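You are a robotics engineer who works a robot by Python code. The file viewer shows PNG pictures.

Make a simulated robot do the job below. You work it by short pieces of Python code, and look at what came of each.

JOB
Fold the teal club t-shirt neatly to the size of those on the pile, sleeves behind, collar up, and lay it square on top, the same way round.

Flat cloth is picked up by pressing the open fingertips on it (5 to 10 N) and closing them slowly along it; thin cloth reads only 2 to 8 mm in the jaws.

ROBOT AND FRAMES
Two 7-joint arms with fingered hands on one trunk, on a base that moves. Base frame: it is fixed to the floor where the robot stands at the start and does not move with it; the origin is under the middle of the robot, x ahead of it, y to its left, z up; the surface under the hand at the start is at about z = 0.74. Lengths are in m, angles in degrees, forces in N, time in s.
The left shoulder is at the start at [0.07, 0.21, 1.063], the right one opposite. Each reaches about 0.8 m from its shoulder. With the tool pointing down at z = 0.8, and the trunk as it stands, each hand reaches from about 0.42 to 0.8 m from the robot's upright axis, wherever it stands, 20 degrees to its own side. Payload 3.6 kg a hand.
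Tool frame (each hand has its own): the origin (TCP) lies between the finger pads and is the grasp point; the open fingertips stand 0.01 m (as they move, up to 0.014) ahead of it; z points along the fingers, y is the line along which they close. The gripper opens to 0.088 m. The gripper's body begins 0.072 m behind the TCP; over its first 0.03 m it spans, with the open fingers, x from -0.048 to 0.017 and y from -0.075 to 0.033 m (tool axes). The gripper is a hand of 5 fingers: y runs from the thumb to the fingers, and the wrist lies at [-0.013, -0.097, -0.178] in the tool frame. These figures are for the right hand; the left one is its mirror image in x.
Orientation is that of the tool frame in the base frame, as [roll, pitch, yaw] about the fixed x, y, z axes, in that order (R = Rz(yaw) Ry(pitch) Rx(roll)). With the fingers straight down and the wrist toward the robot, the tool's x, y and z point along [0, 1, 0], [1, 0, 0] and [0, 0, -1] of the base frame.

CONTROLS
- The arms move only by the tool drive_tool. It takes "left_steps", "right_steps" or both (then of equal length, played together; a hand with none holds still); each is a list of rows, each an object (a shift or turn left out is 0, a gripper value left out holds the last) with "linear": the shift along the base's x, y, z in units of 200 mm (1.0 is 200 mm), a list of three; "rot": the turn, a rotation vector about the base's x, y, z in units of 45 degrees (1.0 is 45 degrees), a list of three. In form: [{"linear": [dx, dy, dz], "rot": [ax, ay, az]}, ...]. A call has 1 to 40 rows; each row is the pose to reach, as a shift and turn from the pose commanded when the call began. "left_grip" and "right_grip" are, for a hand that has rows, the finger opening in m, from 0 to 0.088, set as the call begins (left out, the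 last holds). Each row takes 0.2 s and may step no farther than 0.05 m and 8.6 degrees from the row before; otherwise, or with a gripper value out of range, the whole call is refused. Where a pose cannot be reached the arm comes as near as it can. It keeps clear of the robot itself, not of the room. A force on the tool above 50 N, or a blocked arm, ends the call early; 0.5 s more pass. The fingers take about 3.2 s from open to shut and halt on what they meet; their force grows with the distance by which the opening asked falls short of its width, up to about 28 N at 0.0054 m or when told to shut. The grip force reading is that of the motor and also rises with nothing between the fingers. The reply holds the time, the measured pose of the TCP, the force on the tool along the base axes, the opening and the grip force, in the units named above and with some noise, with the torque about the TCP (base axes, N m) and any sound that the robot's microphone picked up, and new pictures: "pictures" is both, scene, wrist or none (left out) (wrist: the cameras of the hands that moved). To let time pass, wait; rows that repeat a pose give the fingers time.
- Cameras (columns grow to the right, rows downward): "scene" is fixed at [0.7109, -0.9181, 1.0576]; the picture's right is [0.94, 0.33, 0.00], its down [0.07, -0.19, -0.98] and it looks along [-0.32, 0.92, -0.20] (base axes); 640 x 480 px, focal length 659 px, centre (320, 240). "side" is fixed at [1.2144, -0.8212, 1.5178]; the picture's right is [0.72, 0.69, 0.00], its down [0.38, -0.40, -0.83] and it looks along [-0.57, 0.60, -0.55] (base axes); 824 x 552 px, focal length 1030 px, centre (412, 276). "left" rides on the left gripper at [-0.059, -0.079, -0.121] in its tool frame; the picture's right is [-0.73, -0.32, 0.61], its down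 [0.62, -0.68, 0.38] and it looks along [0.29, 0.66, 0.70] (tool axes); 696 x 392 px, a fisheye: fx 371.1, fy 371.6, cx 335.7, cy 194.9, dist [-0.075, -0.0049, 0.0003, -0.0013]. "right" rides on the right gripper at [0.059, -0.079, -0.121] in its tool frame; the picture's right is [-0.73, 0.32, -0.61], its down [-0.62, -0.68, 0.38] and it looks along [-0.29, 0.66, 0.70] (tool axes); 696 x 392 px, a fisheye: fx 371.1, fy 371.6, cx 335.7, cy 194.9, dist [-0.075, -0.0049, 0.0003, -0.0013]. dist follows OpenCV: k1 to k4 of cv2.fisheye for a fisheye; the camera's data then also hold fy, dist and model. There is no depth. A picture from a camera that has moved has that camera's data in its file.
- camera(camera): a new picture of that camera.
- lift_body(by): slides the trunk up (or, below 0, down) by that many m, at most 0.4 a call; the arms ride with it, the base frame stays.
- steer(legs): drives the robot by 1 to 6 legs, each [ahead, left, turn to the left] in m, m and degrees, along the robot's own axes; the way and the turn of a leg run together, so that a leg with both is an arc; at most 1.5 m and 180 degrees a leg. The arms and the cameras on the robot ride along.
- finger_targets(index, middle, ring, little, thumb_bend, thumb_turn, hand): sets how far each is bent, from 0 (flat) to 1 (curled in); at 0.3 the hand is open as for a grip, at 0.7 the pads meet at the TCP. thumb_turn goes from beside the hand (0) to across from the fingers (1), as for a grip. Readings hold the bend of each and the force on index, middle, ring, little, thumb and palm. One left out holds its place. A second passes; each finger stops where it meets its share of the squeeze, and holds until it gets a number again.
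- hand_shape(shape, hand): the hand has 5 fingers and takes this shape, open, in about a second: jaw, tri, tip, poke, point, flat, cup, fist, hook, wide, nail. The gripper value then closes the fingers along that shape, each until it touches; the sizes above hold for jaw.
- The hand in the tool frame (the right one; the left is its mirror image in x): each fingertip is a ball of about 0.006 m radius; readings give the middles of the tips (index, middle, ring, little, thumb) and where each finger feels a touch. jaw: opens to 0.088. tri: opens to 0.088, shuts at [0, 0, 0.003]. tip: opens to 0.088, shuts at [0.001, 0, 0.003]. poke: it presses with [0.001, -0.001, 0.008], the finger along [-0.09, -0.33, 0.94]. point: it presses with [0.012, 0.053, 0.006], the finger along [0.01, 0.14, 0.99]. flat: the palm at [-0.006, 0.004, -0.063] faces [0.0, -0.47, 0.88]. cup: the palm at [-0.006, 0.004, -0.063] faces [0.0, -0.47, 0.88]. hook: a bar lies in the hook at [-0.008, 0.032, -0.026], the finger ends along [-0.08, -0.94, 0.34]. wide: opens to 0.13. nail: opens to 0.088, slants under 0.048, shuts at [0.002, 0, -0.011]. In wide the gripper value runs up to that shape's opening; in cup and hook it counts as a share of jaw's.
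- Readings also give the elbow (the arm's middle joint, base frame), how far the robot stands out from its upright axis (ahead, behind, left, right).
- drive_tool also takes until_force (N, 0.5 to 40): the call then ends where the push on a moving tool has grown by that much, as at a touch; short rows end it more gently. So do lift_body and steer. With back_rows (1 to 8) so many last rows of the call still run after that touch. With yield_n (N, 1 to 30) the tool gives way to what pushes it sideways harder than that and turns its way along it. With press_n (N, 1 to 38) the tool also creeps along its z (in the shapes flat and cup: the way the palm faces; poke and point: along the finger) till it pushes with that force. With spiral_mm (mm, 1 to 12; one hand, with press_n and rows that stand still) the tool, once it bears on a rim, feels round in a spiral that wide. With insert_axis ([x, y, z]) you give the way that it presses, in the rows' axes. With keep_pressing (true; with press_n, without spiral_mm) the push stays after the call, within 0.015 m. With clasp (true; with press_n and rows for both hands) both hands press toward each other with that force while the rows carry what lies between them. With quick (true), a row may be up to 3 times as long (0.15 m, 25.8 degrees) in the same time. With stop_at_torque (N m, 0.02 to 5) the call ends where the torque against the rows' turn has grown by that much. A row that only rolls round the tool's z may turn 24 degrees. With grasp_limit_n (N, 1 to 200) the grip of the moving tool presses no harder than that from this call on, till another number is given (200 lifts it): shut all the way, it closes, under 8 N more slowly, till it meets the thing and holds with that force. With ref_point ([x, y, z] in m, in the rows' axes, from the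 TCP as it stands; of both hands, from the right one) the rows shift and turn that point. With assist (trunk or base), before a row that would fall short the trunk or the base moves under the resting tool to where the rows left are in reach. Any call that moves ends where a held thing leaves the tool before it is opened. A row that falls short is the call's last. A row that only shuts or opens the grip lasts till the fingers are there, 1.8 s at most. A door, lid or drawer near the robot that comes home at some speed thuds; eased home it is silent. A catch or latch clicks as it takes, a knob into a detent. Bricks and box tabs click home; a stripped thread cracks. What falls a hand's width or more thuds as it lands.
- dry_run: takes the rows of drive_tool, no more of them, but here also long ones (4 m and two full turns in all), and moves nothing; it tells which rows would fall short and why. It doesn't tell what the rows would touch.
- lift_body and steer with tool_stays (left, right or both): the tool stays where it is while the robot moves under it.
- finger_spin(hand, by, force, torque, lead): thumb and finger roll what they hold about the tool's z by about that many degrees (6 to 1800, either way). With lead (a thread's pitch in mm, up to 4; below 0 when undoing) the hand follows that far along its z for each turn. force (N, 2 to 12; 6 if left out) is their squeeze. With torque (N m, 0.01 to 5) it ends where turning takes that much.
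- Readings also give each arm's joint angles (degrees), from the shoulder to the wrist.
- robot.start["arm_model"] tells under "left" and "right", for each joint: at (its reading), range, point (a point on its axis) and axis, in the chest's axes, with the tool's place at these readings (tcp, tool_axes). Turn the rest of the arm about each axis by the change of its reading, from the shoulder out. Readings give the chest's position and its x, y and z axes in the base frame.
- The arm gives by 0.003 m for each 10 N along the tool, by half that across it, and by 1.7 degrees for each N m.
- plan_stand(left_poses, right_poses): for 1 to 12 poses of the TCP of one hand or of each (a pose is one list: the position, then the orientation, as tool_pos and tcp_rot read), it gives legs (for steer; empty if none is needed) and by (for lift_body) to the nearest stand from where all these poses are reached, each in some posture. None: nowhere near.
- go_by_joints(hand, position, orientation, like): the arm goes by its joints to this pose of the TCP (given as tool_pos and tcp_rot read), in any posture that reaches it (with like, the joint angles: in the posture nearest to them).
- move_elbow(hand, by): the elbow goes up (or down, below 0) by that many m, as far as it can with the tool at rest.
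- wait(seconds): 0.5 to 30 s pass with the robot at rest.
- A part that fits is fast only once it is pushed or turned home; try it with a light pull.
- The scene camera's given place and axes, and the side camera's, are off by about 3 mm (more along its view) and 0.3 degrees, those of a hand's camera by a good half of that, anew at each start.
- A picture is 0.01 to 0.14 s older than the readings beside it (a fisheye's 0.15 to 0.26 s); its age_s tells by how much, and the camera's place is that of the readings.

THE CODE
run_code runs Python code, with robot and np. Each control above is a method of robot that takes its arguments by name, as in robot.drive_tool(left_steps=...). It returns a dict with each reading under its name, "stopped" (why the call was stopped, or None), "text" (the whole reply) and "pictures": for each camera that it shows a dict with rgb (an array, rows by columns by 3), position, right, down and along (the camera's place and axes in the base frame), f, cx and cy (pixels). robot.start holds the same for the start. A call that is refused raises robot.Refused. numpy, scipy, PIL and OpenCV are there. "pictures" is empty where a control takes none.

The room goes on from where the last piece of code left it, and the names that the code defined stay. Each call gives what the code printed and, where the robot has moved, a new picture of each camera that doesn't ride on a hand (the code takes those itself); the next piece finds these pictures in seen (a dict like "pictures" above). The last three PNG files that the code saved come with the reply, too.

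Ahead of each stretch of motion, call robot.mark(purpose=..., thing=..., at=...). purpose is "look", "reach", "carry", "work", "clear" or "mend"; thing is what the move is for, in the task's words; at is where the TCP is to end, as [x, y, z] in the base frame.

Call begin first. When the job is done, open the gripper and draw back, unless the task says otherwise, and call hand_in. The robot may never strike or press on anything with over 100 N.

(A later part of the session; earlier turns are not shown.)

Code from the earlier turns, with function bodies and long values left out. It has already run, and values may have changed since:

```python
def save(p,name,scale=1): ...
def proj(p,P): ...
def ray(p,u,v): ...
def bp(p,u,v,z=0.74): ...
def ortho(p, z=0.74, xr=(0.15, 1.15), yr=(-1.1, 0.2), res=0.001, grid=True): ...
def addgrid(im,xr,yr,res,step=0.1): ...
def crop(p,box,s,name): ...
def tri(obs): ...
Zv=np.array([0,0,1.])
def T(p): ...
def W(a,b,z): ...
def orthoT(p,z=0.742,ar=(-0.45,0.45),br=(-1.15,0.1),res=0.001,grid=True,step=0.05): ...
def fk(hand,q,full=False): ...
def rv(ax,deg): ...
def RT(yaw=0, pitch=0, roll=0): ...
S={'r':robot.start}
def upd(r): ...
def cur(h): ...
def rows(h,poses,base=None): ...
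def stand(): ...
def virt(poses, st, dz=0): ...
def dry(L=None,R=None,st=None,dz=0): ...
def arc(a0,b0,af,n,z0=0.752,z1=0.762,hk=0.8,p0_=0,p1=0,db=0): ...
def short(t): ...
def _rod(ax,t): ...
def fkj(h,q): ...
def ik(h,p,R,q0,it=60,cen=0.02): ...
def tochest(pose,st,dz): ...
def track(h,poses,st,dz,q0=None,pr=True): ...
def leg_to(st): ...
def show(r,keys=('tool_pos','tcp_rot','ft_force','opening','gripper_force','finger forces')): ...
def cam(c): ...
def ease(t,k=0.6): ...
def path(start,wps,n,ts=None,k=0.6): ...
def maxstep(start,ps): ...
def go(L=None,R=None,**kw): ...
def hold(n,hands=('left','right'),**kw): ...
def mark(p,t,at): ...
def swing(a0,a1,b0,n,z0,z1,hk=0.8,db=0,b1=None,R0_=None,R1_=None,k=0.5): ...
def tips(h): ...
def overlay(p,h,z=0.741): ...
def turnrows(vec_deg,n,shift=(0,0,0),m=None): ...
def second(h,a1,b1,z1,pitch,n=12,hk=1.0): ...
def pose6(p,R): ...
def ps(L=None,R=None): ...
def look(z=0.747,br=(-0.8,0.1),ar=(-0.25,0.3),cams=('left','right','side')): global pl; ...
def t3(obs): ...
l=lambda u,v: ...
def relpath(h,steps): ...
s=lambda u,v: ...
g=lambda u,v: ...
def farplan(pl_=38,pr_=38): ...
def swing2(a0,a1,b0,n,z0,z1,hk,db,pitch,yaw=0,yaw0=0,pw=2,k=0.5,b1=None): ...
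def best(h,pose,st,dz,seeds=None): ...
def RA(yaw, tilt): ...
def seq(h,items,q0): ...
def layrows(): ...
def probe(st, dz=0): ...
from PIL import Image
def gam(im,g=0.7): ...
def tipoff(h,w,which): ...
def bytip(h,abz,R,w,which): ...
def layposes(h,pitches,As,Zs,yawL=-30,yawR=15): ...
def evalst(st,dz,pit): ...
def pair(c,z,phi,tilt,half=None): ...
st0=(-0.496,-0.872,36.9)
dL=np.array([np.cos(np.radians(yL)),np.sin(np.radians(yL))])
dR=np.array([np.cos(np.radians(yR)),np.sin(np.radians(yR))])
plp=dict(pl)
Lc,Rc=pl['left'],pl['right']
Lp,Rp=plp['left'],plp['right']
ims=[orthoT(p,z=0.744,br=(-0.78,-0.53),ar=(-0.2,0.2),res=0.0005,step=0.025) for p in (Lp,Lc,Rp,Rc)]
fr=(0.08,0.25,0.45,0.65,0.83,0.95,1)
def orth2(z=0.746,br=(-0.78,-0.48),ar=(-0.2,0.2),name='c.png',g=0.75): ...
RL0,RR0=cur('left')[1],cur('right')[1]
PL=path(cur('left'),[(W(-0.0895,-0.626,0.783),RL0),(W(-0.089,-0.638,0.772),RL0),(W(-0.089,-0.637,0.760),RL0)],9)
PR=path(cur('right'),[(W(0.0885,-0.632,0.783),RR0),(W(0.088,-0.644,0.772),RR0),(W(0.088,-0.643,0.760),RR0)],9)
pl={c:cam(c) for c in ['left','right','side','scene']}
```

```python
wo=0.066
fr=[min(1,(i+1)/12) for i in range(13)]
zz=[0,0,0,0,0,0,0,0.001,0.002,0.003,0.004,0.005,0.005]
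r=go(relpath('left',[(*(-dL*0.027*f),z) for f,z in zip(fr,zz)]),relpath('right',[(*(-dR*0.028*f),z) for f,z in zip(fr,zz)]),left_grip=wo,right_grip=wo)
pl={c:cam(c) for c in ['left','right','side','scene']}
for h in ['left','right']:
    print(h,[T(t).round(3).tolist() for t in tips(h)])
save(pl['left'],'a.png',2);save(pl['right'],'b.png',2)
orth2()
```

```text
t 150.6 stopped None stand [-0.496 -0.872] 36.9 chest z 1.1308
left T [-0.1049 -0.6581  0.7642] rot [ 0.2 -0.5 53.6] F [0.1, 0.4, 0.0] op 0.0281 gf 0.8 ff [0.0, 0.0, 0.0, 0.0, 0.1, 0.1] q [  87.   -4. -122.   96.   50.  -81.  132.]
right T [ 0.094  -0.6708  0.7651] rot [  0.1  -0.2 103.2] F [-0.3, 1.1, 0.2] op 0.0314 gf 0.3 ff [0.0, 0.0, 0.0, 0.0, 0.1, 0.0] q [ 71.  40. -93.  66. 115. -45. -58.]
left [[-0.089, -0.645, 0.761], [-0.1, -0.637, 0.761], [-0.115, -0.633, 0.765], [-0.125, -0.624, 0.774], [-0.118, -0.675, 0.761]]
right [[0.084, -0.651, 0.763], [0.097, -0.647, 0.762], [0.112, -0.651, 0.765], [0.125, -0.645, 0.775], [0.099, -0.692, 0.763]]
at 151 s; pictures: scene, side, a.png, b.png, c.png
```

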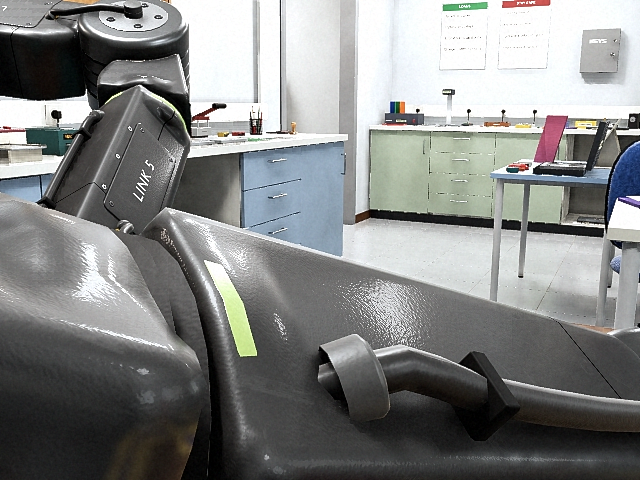

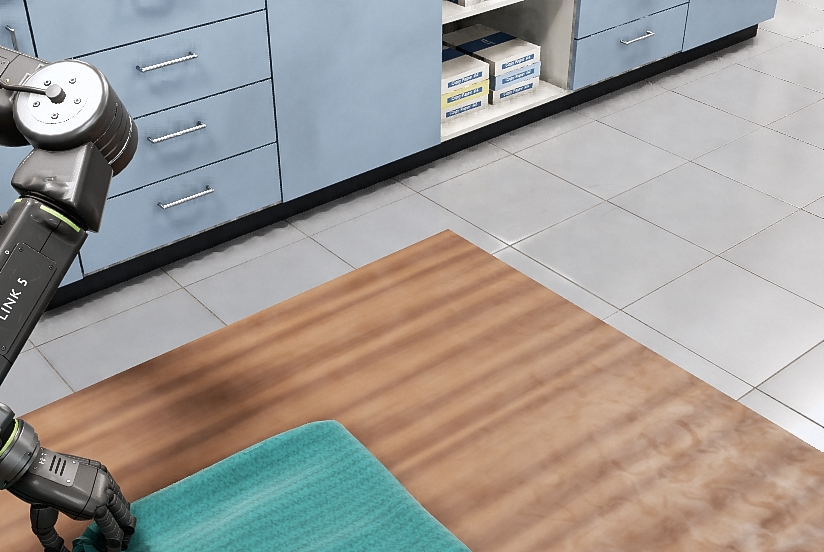

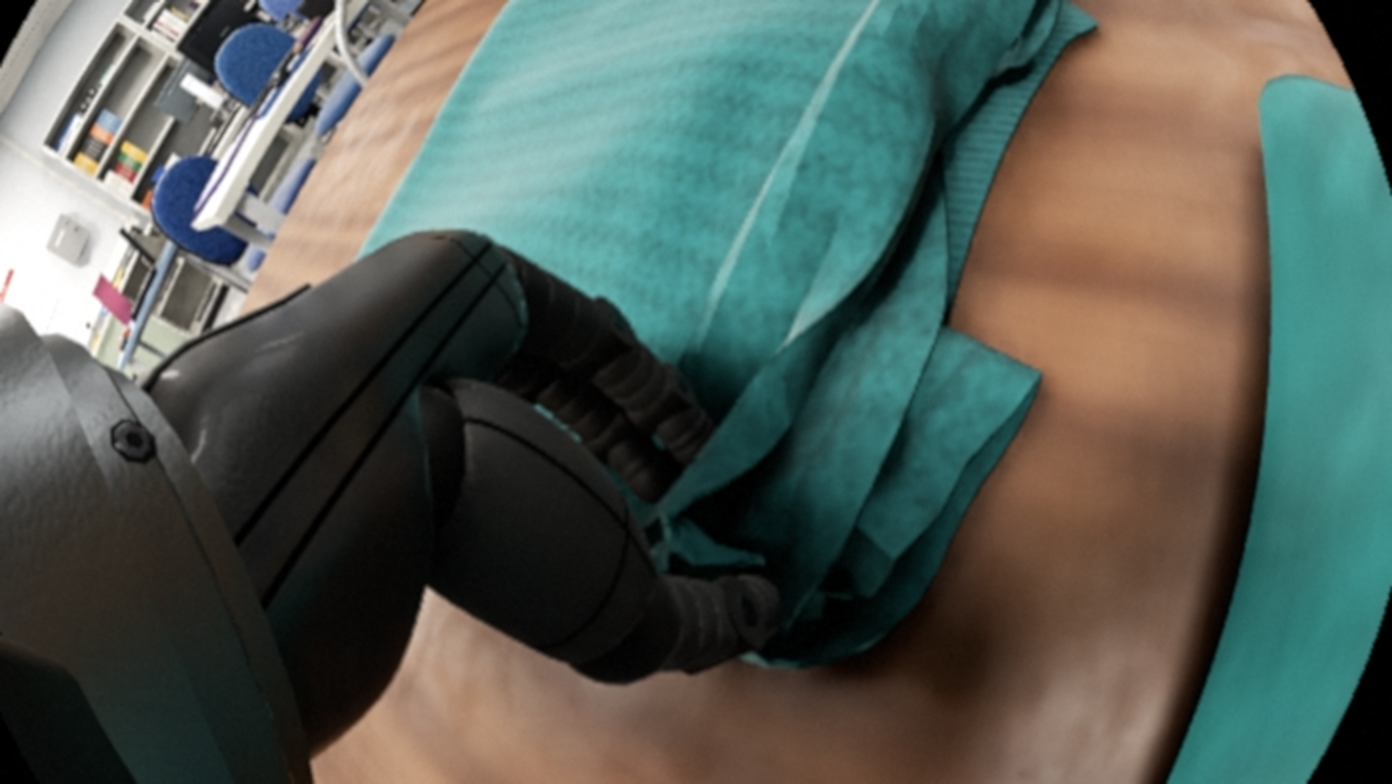

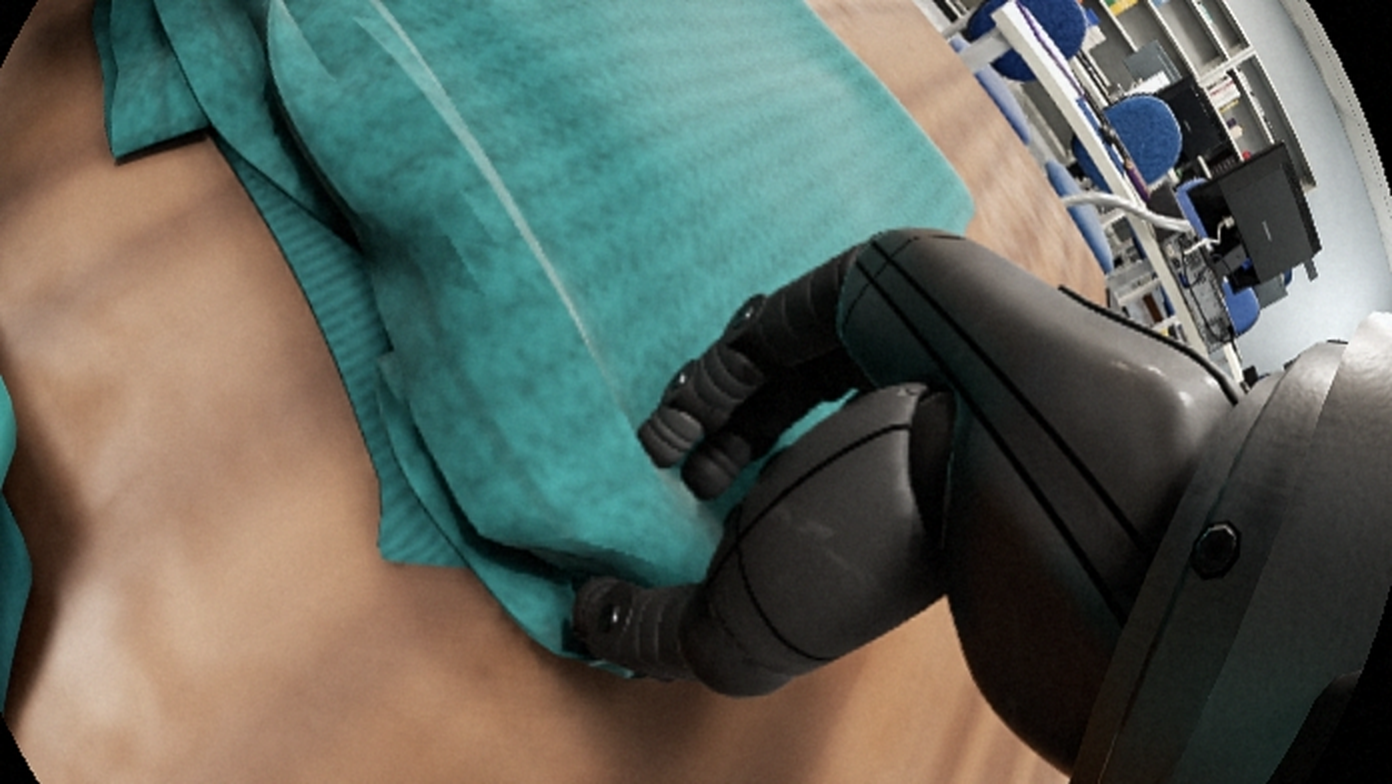

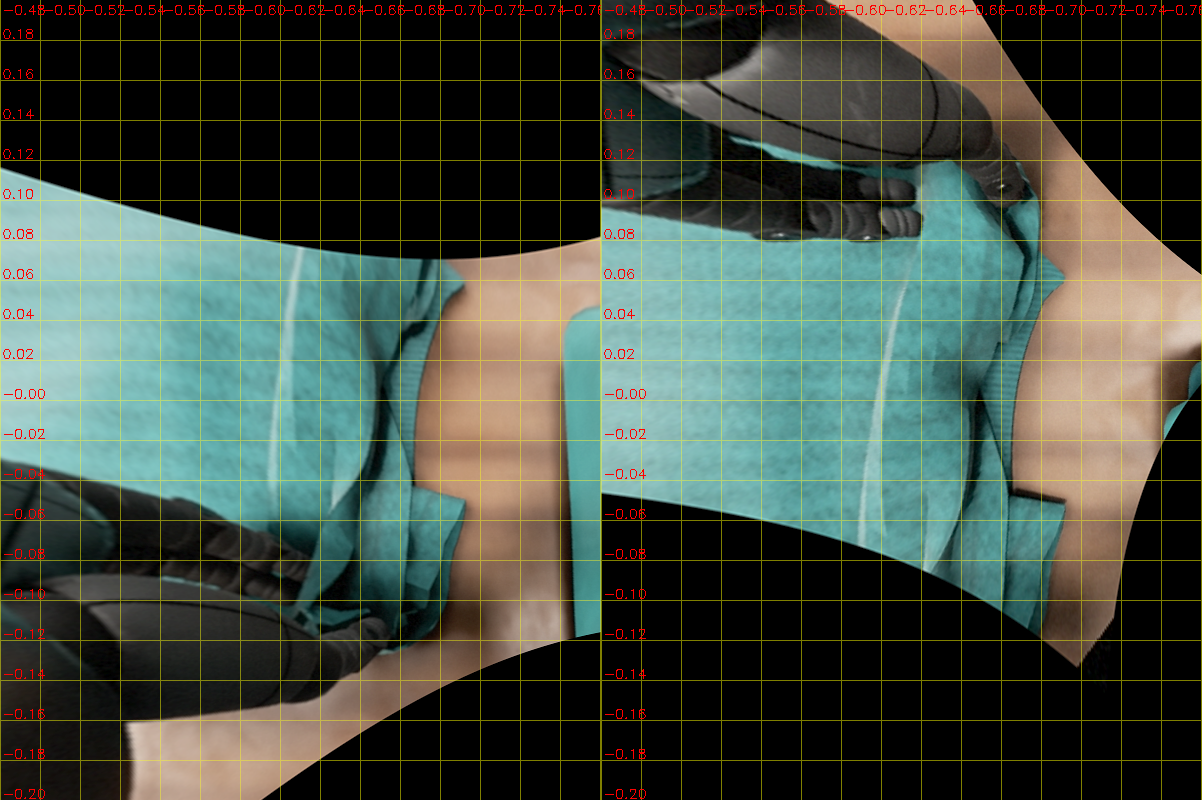

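```python
print(S['r']['text'][:1500])
r=robot.camera(camera='left')
print([k for k in r if k!='pictures'])
pl={c:cam(c) for c in ['left','right','side','scene']}
save(pl['left'],'a.png',2);save(pl['right'],'b.png',2)
orth2()
```

```text
time: 150.6
left_tool_pos: [0.5306, -0.554, 0.7642]
left_tcp_rot: [179.5, 0.0, 136.9]
left_ft_force: [0.1, 0.4, 0.0]
left_torque: [0.0, -0.03, -0.04]
left_opening: 0.0281
left_gripper_force: 0.8
left_shape: jaw
left_bend: [0.58, 0.58, 0.62, 0.63, 0.58, 1.0]
left_finger forces: [0.0, 0.0, 0.0, 0.0, 0.1, 0.1]
left_fingertips: [[-0.005, 0.0195, 0.0036], [0.0088, 0.0197, 0.003], [0.0231, 0.0147, -0.0003], [0.0368, 0.0157, -0.0099], [0.0003, -0.0211, 0.0034]]
left_joint angles: [86.8, -3.8, -122.4, 96.4, 49.7, -81.0, 131.7]
left_elbow: [0.351, -0.391, 1.098]
right_tool_pos: [0.7266, -0.5899, 0.7651]
right_tcp_rot: [179.8, 0.1, -173.5]
right_ft_force: [-0.3, 1.1, 0.2]
right_torque: [-0.06, 0.0, 0.01]
right_opening: 0.0314
right_gripper_force: 0.3
right_shape: jaw
right_bend: [0.57, 0.55, 0.61, 0.61, 0.56, 1.0]
right_finger forces: [0.0, 0.0, 0.0, 0.0, 0.1, 0.0]
right_fingertips: [[0.0049, 0.0219, 0.0024], [-0.0088, 0.0227, 0.0027], [-0.0224, 0.0156, 0.0001], [-0.0361, 0.0186, -0.0099], [-0.0001, -0.0218, 0.0019]]
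right_joint angles: [70.9, 40.3, -92.8, 65.5, 115.4, -44.6, -57.8]
right_elbow: [0.575, -0.9, 1.047]
left joints allow a turn about the tool's z of: [190.0, -50.0]
right joints allow a turn about the tool's z of: [20.0, -40.0]
trunk travel left (down, up): [-0.665, 0.275]
robot x, y, heading: [0.1176, -0.721, 30.2]
stands out: [0.65, 0.27, 0.27, 0.45]
chest position: [0.1169, -0.7215, 1.1308]
chest axes: [[0.8625, 0.5061, -0.0033], [-0.5061, 0.8625, 0.0012], [0.0035, 0.000
['stopped', 'text', 'taken']
at 151 s; pictures: a.png, b.png, c.png
```

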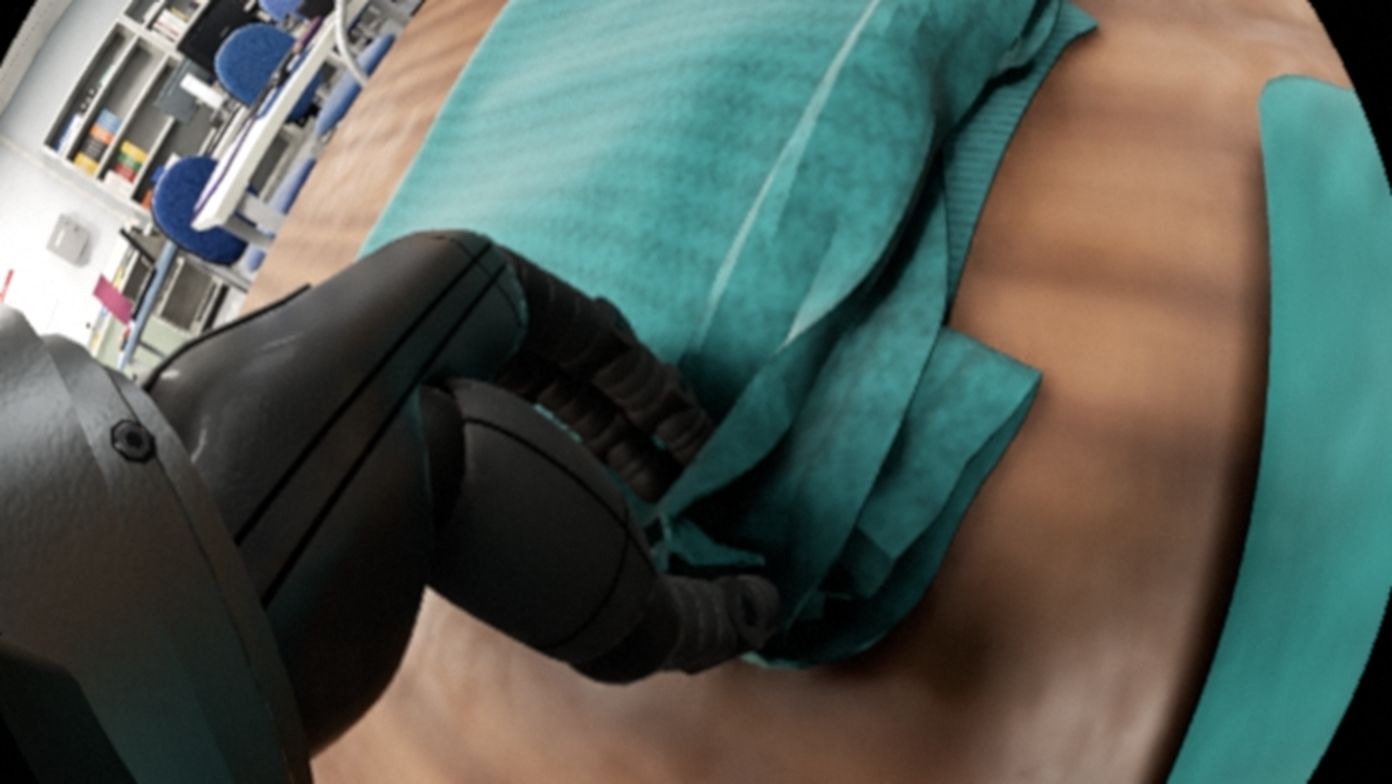

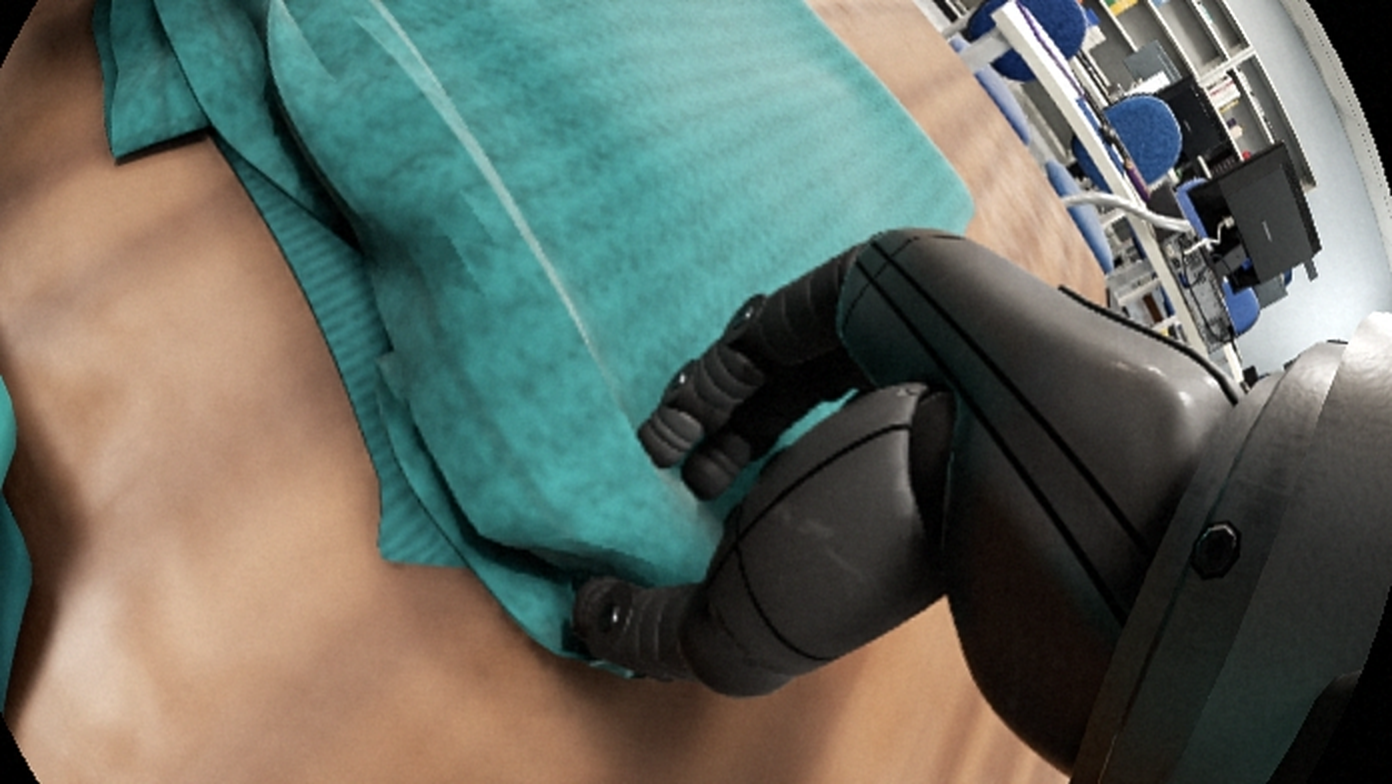

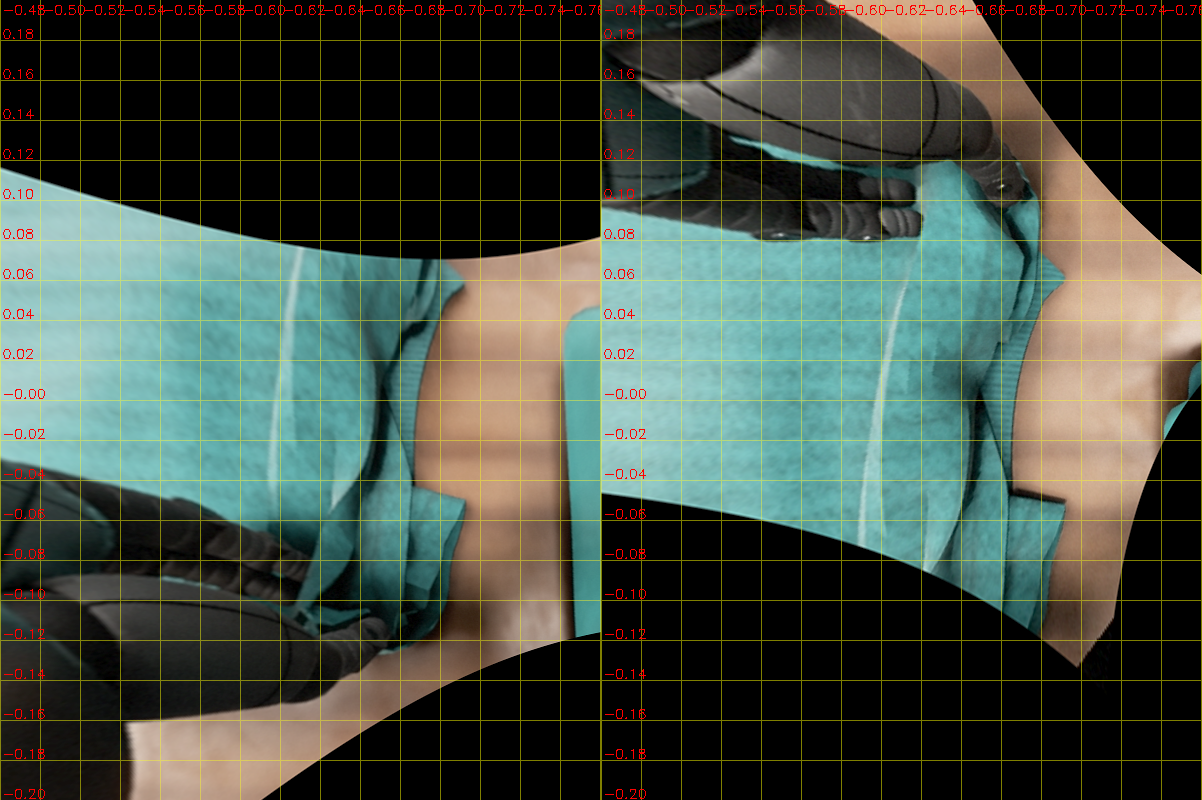

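```python
def pinchpose(h,F,yaw,w,hf,zt=0.7465):
    # F: place of the finger tips (a,b); thumb ball centre at zt, finger balls hf higher
    y=0.0062+w*0.495; s=2*y; p=np.degrees(np.arcsin(min(hf/s,np.sin(np.radians(16)))))
    R=RT(yaw,p); d=np.array([np.cos(np.radians(yaw)),np.sin(np.radians(yaw))])
    c=np.array(F)-d*y*np.cos(np.radians(p))
    pos=W(c[0],c[1],zt); th=R@np.array([0,-y,0.0025])
    pos[2]=zt-th[2]
    return pos,R
for yy in (54,58,62,66,70):
    P=[pinchpose('left',(-0.083,-0.637),yy,w,0.0085) for w in (0.078,0.05,0.025,0.0)]
    print(yy,short(dry(P,None)['text']))
    o=track('left',P,st0,0.07,S['r']['left_joint angles'],pr=False);print([ (round(x[1],3),round(x[2])) for x in o])
P=[pinchpose('right',(0.086,-0.647),97,w,0.0085) for w in (0.062,0.05,0.025,0.0)]
print(short(dry(None,P)['text']),[T(p[0]).round(4) for p in P])
```

```text
54 every row is in reach
[(np.float64(0.0), 2), (np.float64(0.0), 1), (np.float64(0.003), 1), (np.float64(0.005), 1)]
58 every row is in reach
[(np.float64(0.0), 2), (np.float64(0.0), 1), (np.float64(0.003), 1), (np.float64(0.004), 1)]
62 every row is in reach
[(np.float64(0.0), 1), (np.float64(0.0), 1), (np.float64(0.003), 1), (np.float64(0.007), 1)]
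66 every row is in reach
[(np.float64(0.0), 1), (np.float64(0.001), 1), (np.float64(0.015), 1), (np.float64(0.023), 1)]
70 left hand would fall short: row 3, 4 (row 3: joint 2, 6 at its end (1 is at the shoulder); short by 0.004 m and 2.0 degrees
[(np.float64(0.001), 1), (np.float64(0.002), 1), (np.float64(0.03), 1), (np.float64(0.038), 1)]
every row is in reach [array([ 0.0905, -0.6834,  0.7532]), array([ 0.0897, -0.6774,  0.7532]), array([ 0.0882, -0.6649,  0.7532]), array([ 0.0867, -0.6529,  0.7506])]
at 151 s; pictures: scene, side
```

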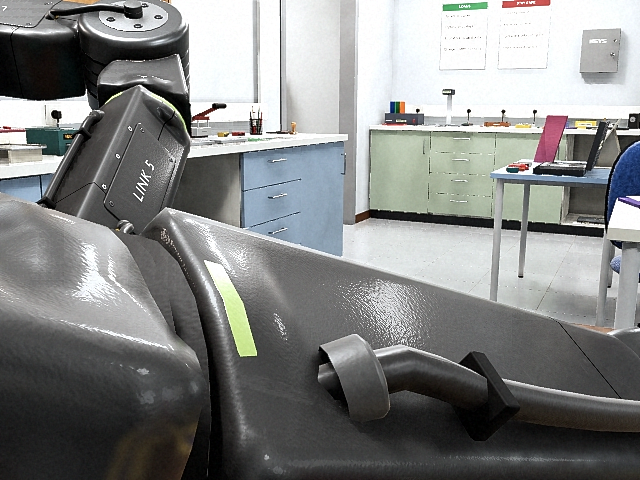

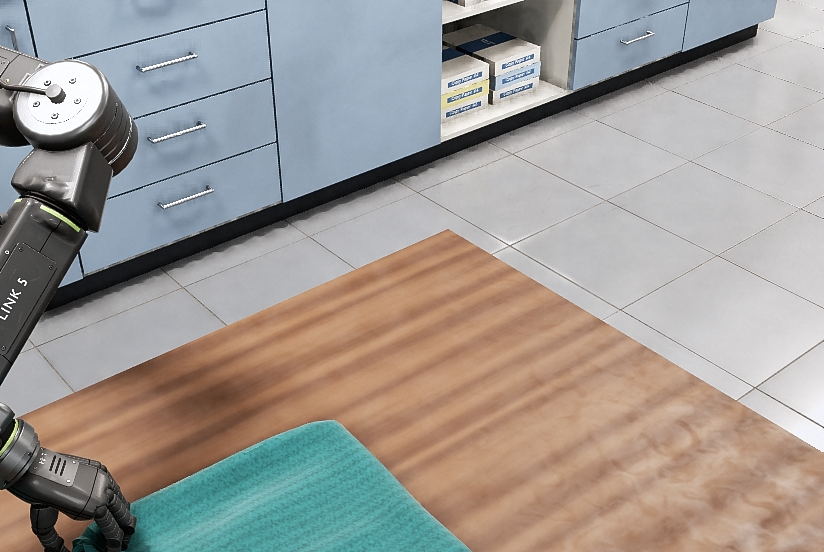

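```python
yL,yR=54,97
FL,FR=(-0.078,-0.638),(0.086,-0.647)
wL,wR=0.078,0.064
pL=pinchpose('left',FL,yL,wL,0.0075);pR=pinchpose('right',FR,yR,wR,0.0085)
up=lambda p,d:(p[0]+d*Zv,p[1])
cL,cR=cur('left'),cur('right')
PL=path(cL,[(cL[0]+0.008*Zv+0.3*(pL[0]-cL[0])*[1,1,0],cL[1]),up(pL,0.018)],10,ts=[0,0.35,1],k=0.3)
PR=path(cR,[(cR[0]+0.008*Zv+0.3*(pR[0]-cR[0])*[1,1,0],cR[1]),up(pR,0.018)],10,ts=[0,0.35,1],k=0.3)
mark('mend','shoulders of the folded t-shirt',pR[0])
r=go(PL,PR,left_grip=wL,right_grip=wR)
pl={c:cam(c) for c in ['left','right','side','scene']}
for h in ['left','right']:
    print(h,[T(t).round(3).tolist() for t in tips(h)])
save(pl['left'],'a.png',2);save(pl['right'],'b.png',2)
orth2()
```

```text
t 153.4 stopped None stand [-0.496 -0.872] 36.9 chest z 1.1325
left T [-0.1043 -0.6743  0.7709] rot [ 1.7 -4.6 54. ] F [-0.5, 0.3, 0.5] op 0.0789 gf 0.1 ff [0.0, 0.1, 0.0, 0.0, 0.1, 0.0] q [  91.  -11. -128.   96.   53.  -81.  139.]
right T [ 0.0908 -0.6841  0.7709] rot [ 4.8 -5.4 96.9] F [-0.1, -0.1, -0.1] op 0.0647 gf 0.0 ff [0.1, 0.0, 0.0, 0.0, 0.1, 0.1] q [ 68.  47. -91.  74. 117. -36. -55.]
left [[-0.074, -0.641, 0.771], [-0.085, -0.632, 0.772], [-0.097, -0.624, 0.775], [-0.109, -0.618, 0.788], [-0.131, -0.711, 0.764]]
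right [[0.081, -0.648, 0.772], [0.096, -0.645, 0.772], [0.109, -0.644, 0.774], [0.121, -0.643, 0.787], [0.095, -0.722, 0.764]]
at 153 s; pictures: scene, side, a.png, b.png, c.png
```

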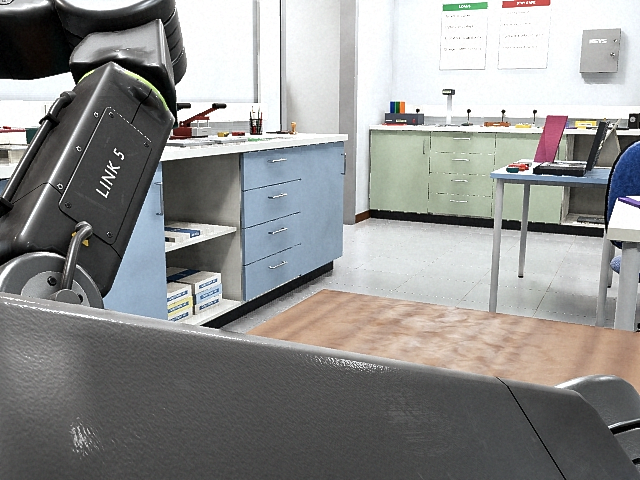

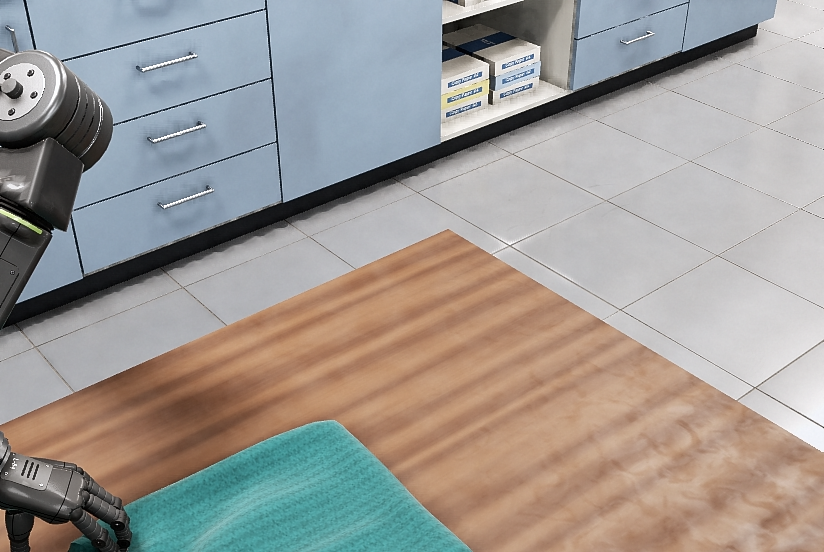

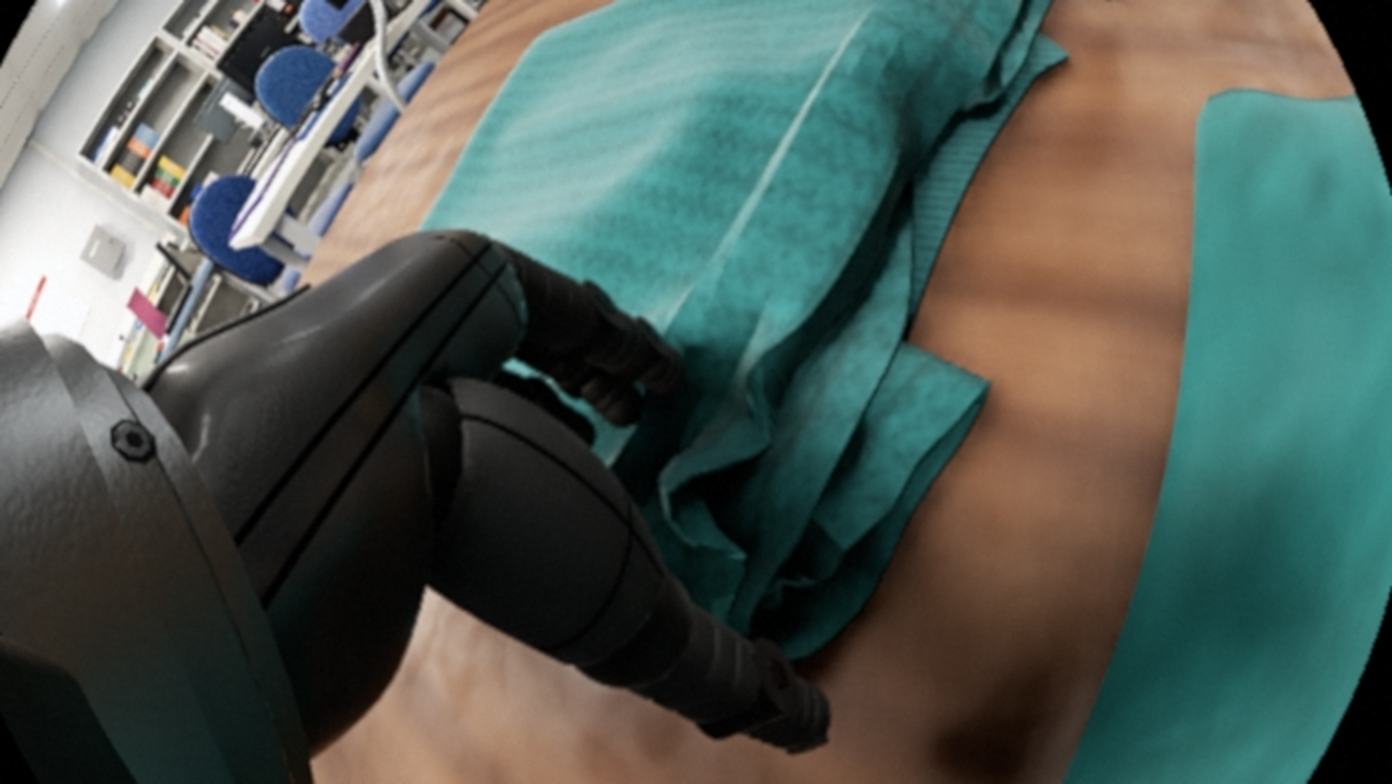

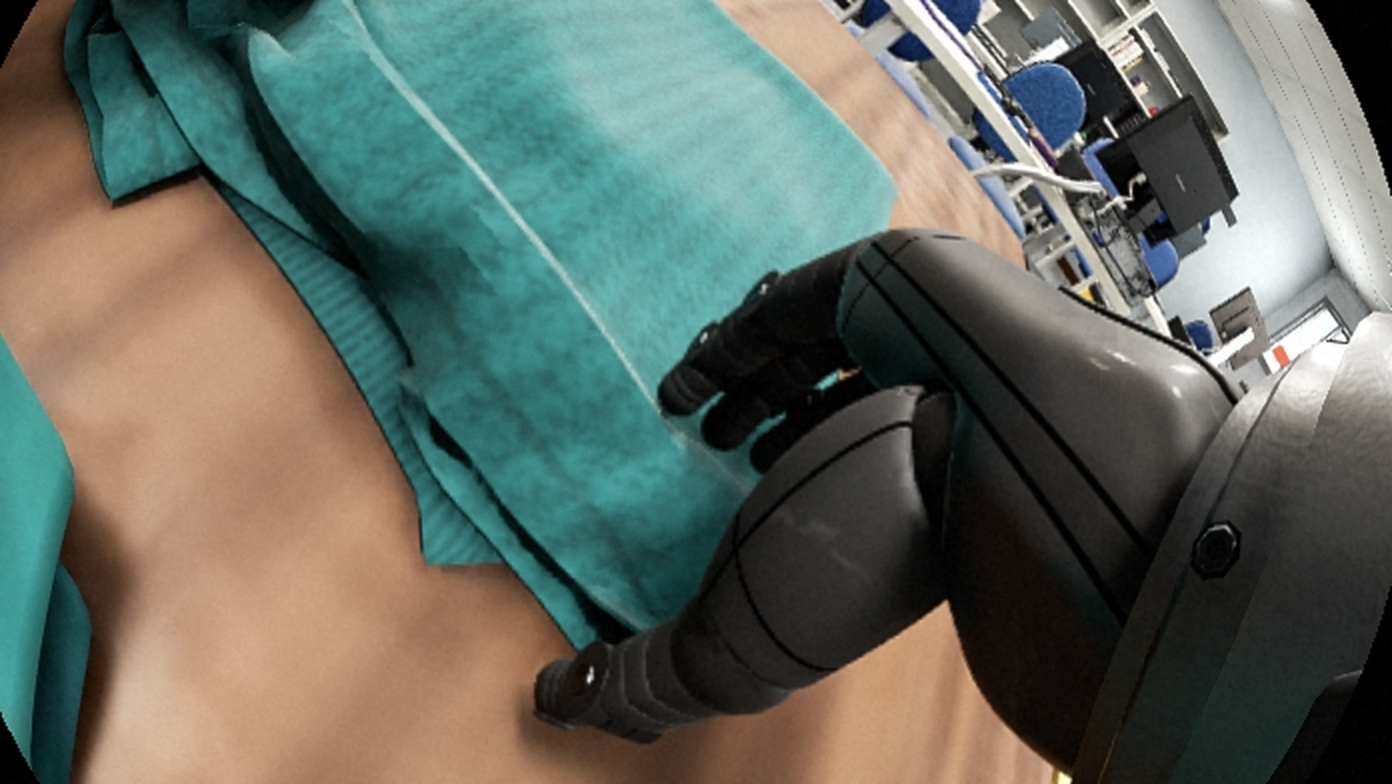

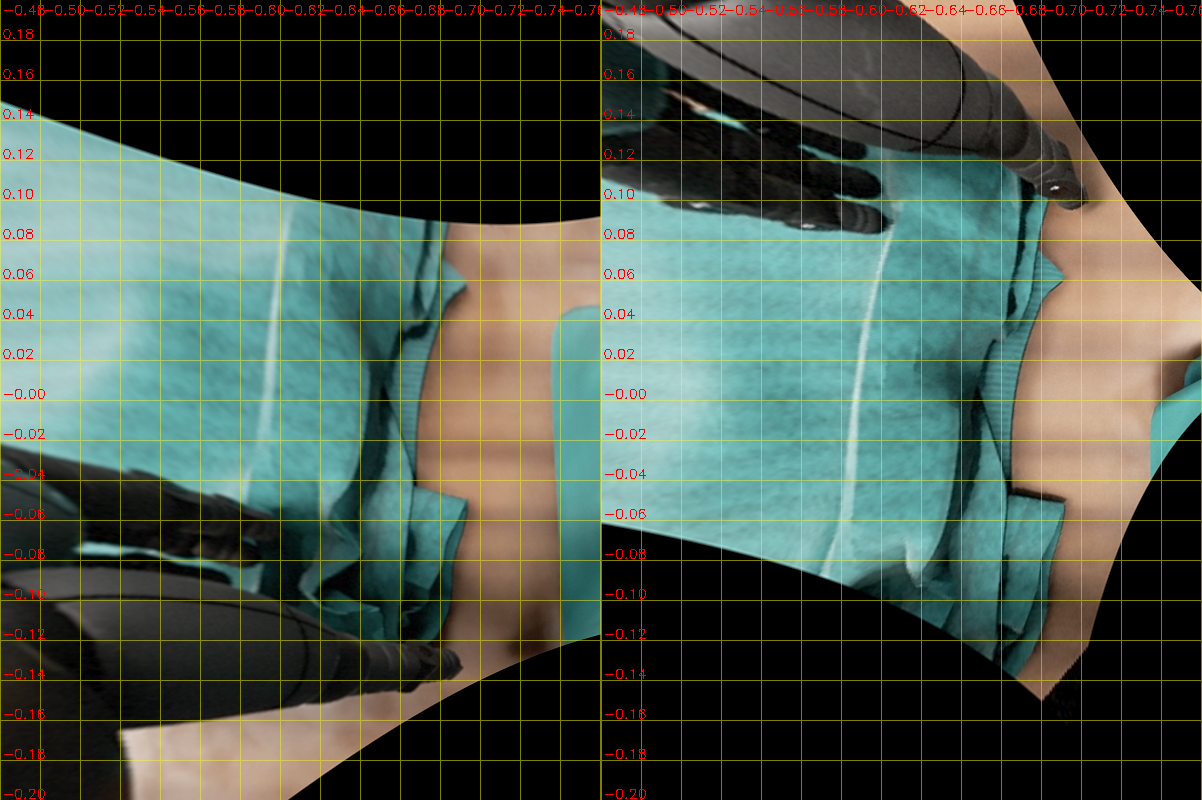

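```python
Z0={h:(np.array(S['r'][h+'_ft_force']),np.array(S['r'][h+'_torque'])) for h in ('left','right')}
def share():
    for h in ('left','right'):
        p,R=cur(h);F=np.array(S['r'][h+'_ft_force'])-Z0[h][0];M=np.array(S['r'][h+'_torque'])-Z0[h][1]
        t=tips(h);th=t[4]-p;f=(t[0]+t[1])/2-p;d=R[:,1]*[1,1,0];d/=np.linalg.norm(d);x=np.cross(d,Zv)
        m=M@x;yt,yf=th@d,f@d
        ff=(m-F[2]*yt)/(yf-yt)
        print(h,'F',F.round(1),'Fd %.1f'%(F@d),'m %.3f'%m,'fingers %.1f thumb %.1f'%(ff,F[2]-ff),'tips',[T(q).round(4).tolist() for q in t[[0,1,4]]],S['r'][h+'_finger forces'])
r=go(path(cur('left'),[up(pL,0.003)],4),path(cur('right'),[up(pR,0.003)],4))
r=hold(7,press_n=8)
share()
pl={c:cam(c) for c in ['left','right','side','scene']}
save(pl['left'],'a.png',2);save(pl['right'],'b.png',2)
```

```text
t 154.5 stopped None stand [-0.496 -0.872] 36.9 chest z 1.1326
left T [-0.1044 -0.674   0.7561] rot [ 1.7 -4.7 54. ] F [-0.9, -0.5, 1.7] op 0.0789 gf 0.1 ff [0.0, 0.0, 0.0, 0.0, 0.0, 0.0] q [  89.  -12. -129.   94.   52.  -80.  140.]
right T [ 0.0907 -0.684   0.7568] rot [ 4.9 -5.5 96.9] F [0.5, 0.1, 1.2] op 0.0647 gf 0.0 ff [0.1, 0.1, 0.1, 0.1, 0.0, 0.0] q [ 66.  46. -90.  71. 117. -36. -57.]
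t 156.6 stopped None stand [-0.496 -0.872] 36.9 chest z 1.1326
left T [-0.1048 -0.6741  0.7523] rot [ 2.  -5.  54.1] F [-1.3, -0.2, 6.4] op 0.0789 gf 0.1 ff [0.0, 0.0, 0.0, 0.1, 1.0, 0.0] q [  88.  -12. -130.   94.   51.  -80.  140.]
right T [ 0.091  -0.6842  0.7538] rot [ 4.6 -5.5 96.8] F [0.1, -0.3, 6.5] op 0.0604 gf 0.1 ff [0.0, 0.1, 0.1, 0.1, 3.1, 0.1] q [ 65.  45. -89.  70. 117. -36. -58.]
left F [-0.8 -0.5  5.9] Fd -0.9 m 0.188 fingers 5.1 thumb 0.8 tips [[-0.0744, -0.6411, 0.7524], [-0.0859, -0.632, 0.7539], [-0.1314, -0.7112, 0.7447]] [0.0, 0.0, 0.0, 0.1, 1.0, 0.0]
right F [ 0.2 -0.2  6.6] Fd -0.2 m -0.090 fingers 2.2 thumb 4.4 tips [[0.0813, -0.6473, 0.7555], [0.0959, -0.6454, 0.7545], [0.096, -0.7229, 0.7476]] [0.0, 0.1, 0.1, 0.1, 3.1, 0.1]
at 157 s; pictures: scene, side, a.png, b.png
```

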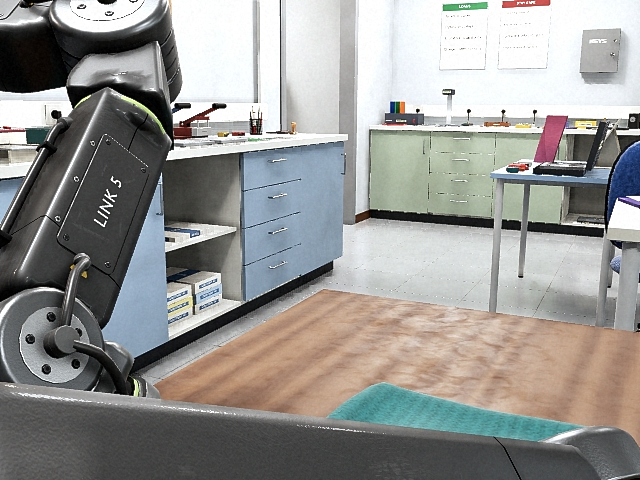

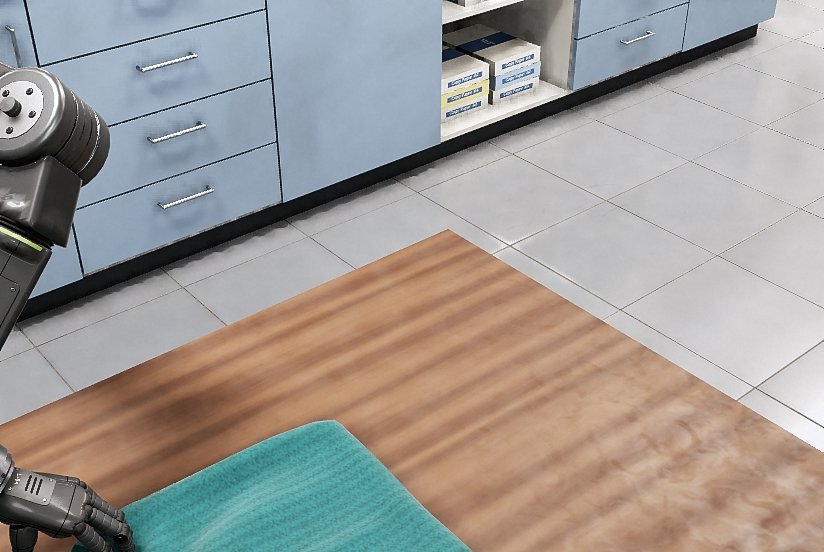

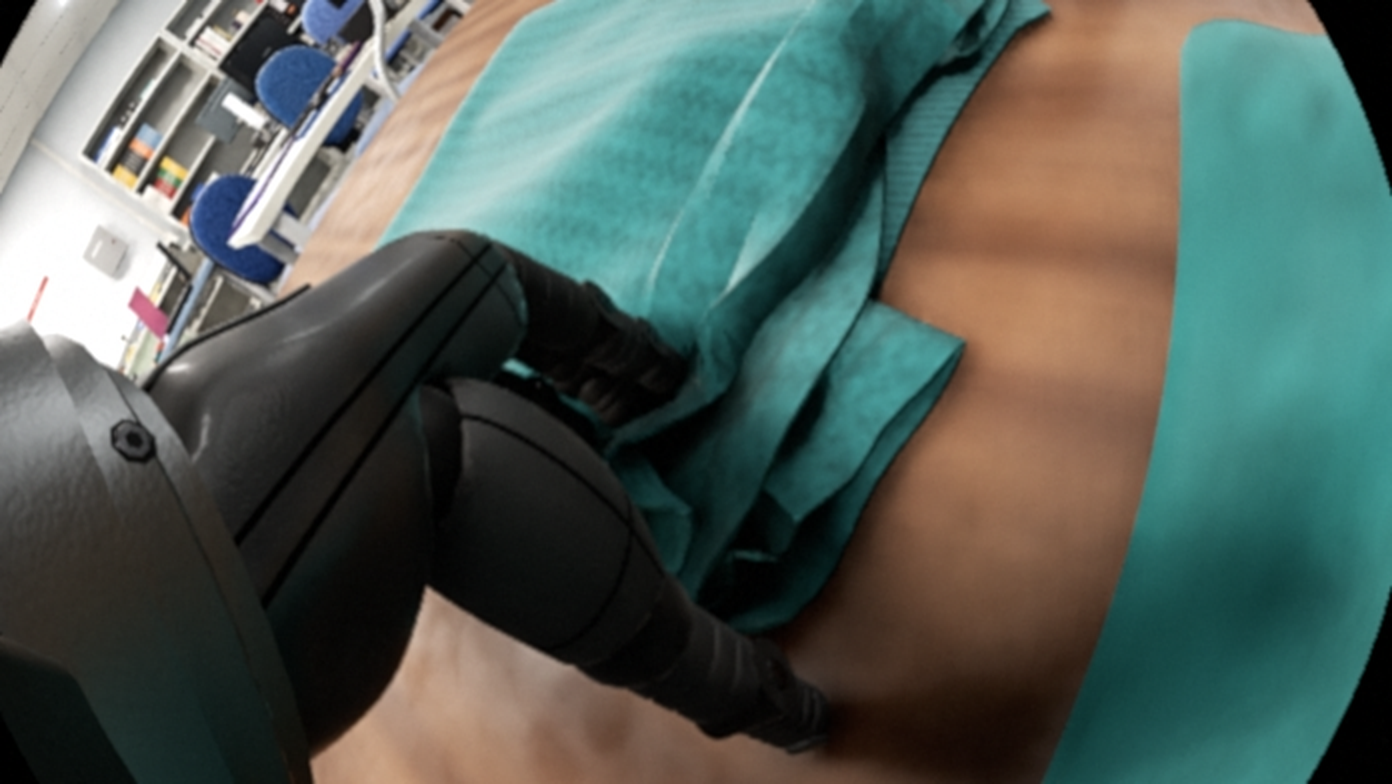

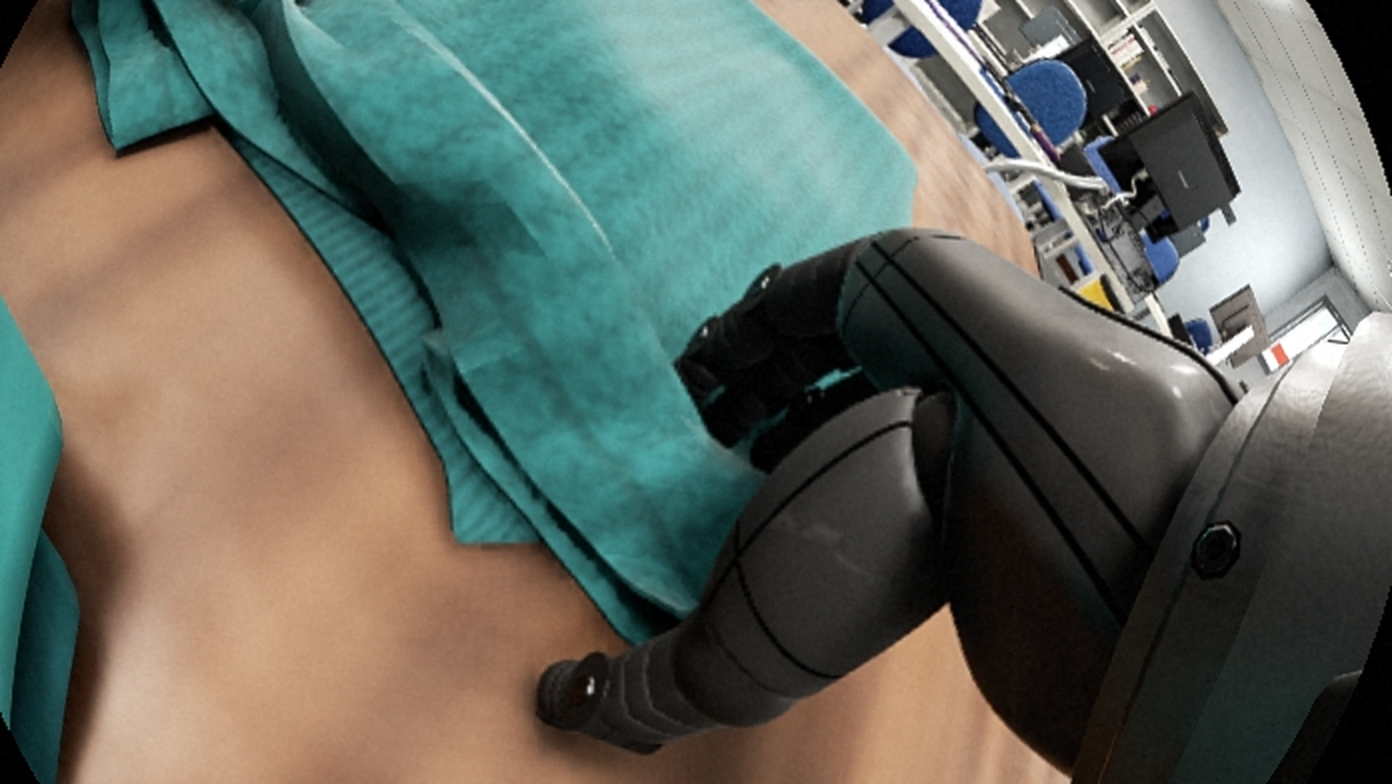

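```python
def closing(h,F,yaw,w0,w1,hf0,hf1,n):
    p,R=cur(h);p0,R0_=pinchpose(h,F,yaw,w0,hf0);out=[]
    for i in range(n):
        w=max(w1,w0-0.0055*(i+1));hf=hf0+(hf1-hf0)*min(1,(i+1)/4)
        q,Q=pinchpose(h,F,yaw,w,hf);out.append((p+q-p0,Q@R0_.T@R))
    return out
PL=closing('left',FL,yL,0.078,0.028,0.0075,0.0092,10);PR=closing('right',FR,yR,0.064,0.022,0.0085,0.0092,10)
txt=short(dry(PL,PR)['text']);print(txt)
mark('work','shoulders of the folded t-shirt',pinchpose('right',FR,yR,0,0.0085)[0])
if 'every row' in txt:
    r=go(PL,PR,left_grip=0.028,right_grip=0.022,press_n=8,grasp_limit_n=20)
    share()
    pl={c:cam(c) for c in ['left','right','side','scene']}
    save(pl['left'],'a.png',2);save(pl['right'],'b.png',2)
    orth2()
```

```text
every row is in reach
t 159.2 stopped None stand [-0.496 -0.872] 36.9 chest z 1.1326
left T [-0.0898 -0.654   0.7531] rot [  4.9 -13.1  54.1] F [-0.7, -1.7, 6.6] op 0.0162 gf 0.5 ff [0.0, 0.0, 0.0, 0.0, 0.0, 0.0] q [  89.  -16. -135.   91.   49.  -82.  144.]
right T [ 0.0879 -0.6627  0.7545] rot [ 11.5 -13.5  96.2] F [-0.7, -1.8, 8.2] op 0.0125 gf 0.6 ff [0.0, 0.0, 0.1, 0.1, 0.1, 0.0] q [ 58.  44. -80.  68. 125. -35. -70.]
left F [-0.2 -2.   6.1] Fd -1.6 m 0.206 fingers 12.1 thumb -6.0 tips [[-0.081, -0.6506, 0.7529], [-0.0894, -0.6355, 0.7549], [-0.0952, -0.6638, 0.7492]] [0.0, 0.0, 0.0, 0.0, 0.0, 0.0]
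right F [-0.6 -1.7  8.3] Fd -1.7 m 0.070 fingers 7.1 thumb 1.2 tips [[0.0816, -0.6522, 0.7544], [0.0957, -0.6495, 0.7549], [0.0886, -0.6738, 0.7494]] [0.0, 0.0, 0.1, 0.1, 0.1, 0.0]
at 159 s; pictures: scene, side, a.png, b.png, c.png
```

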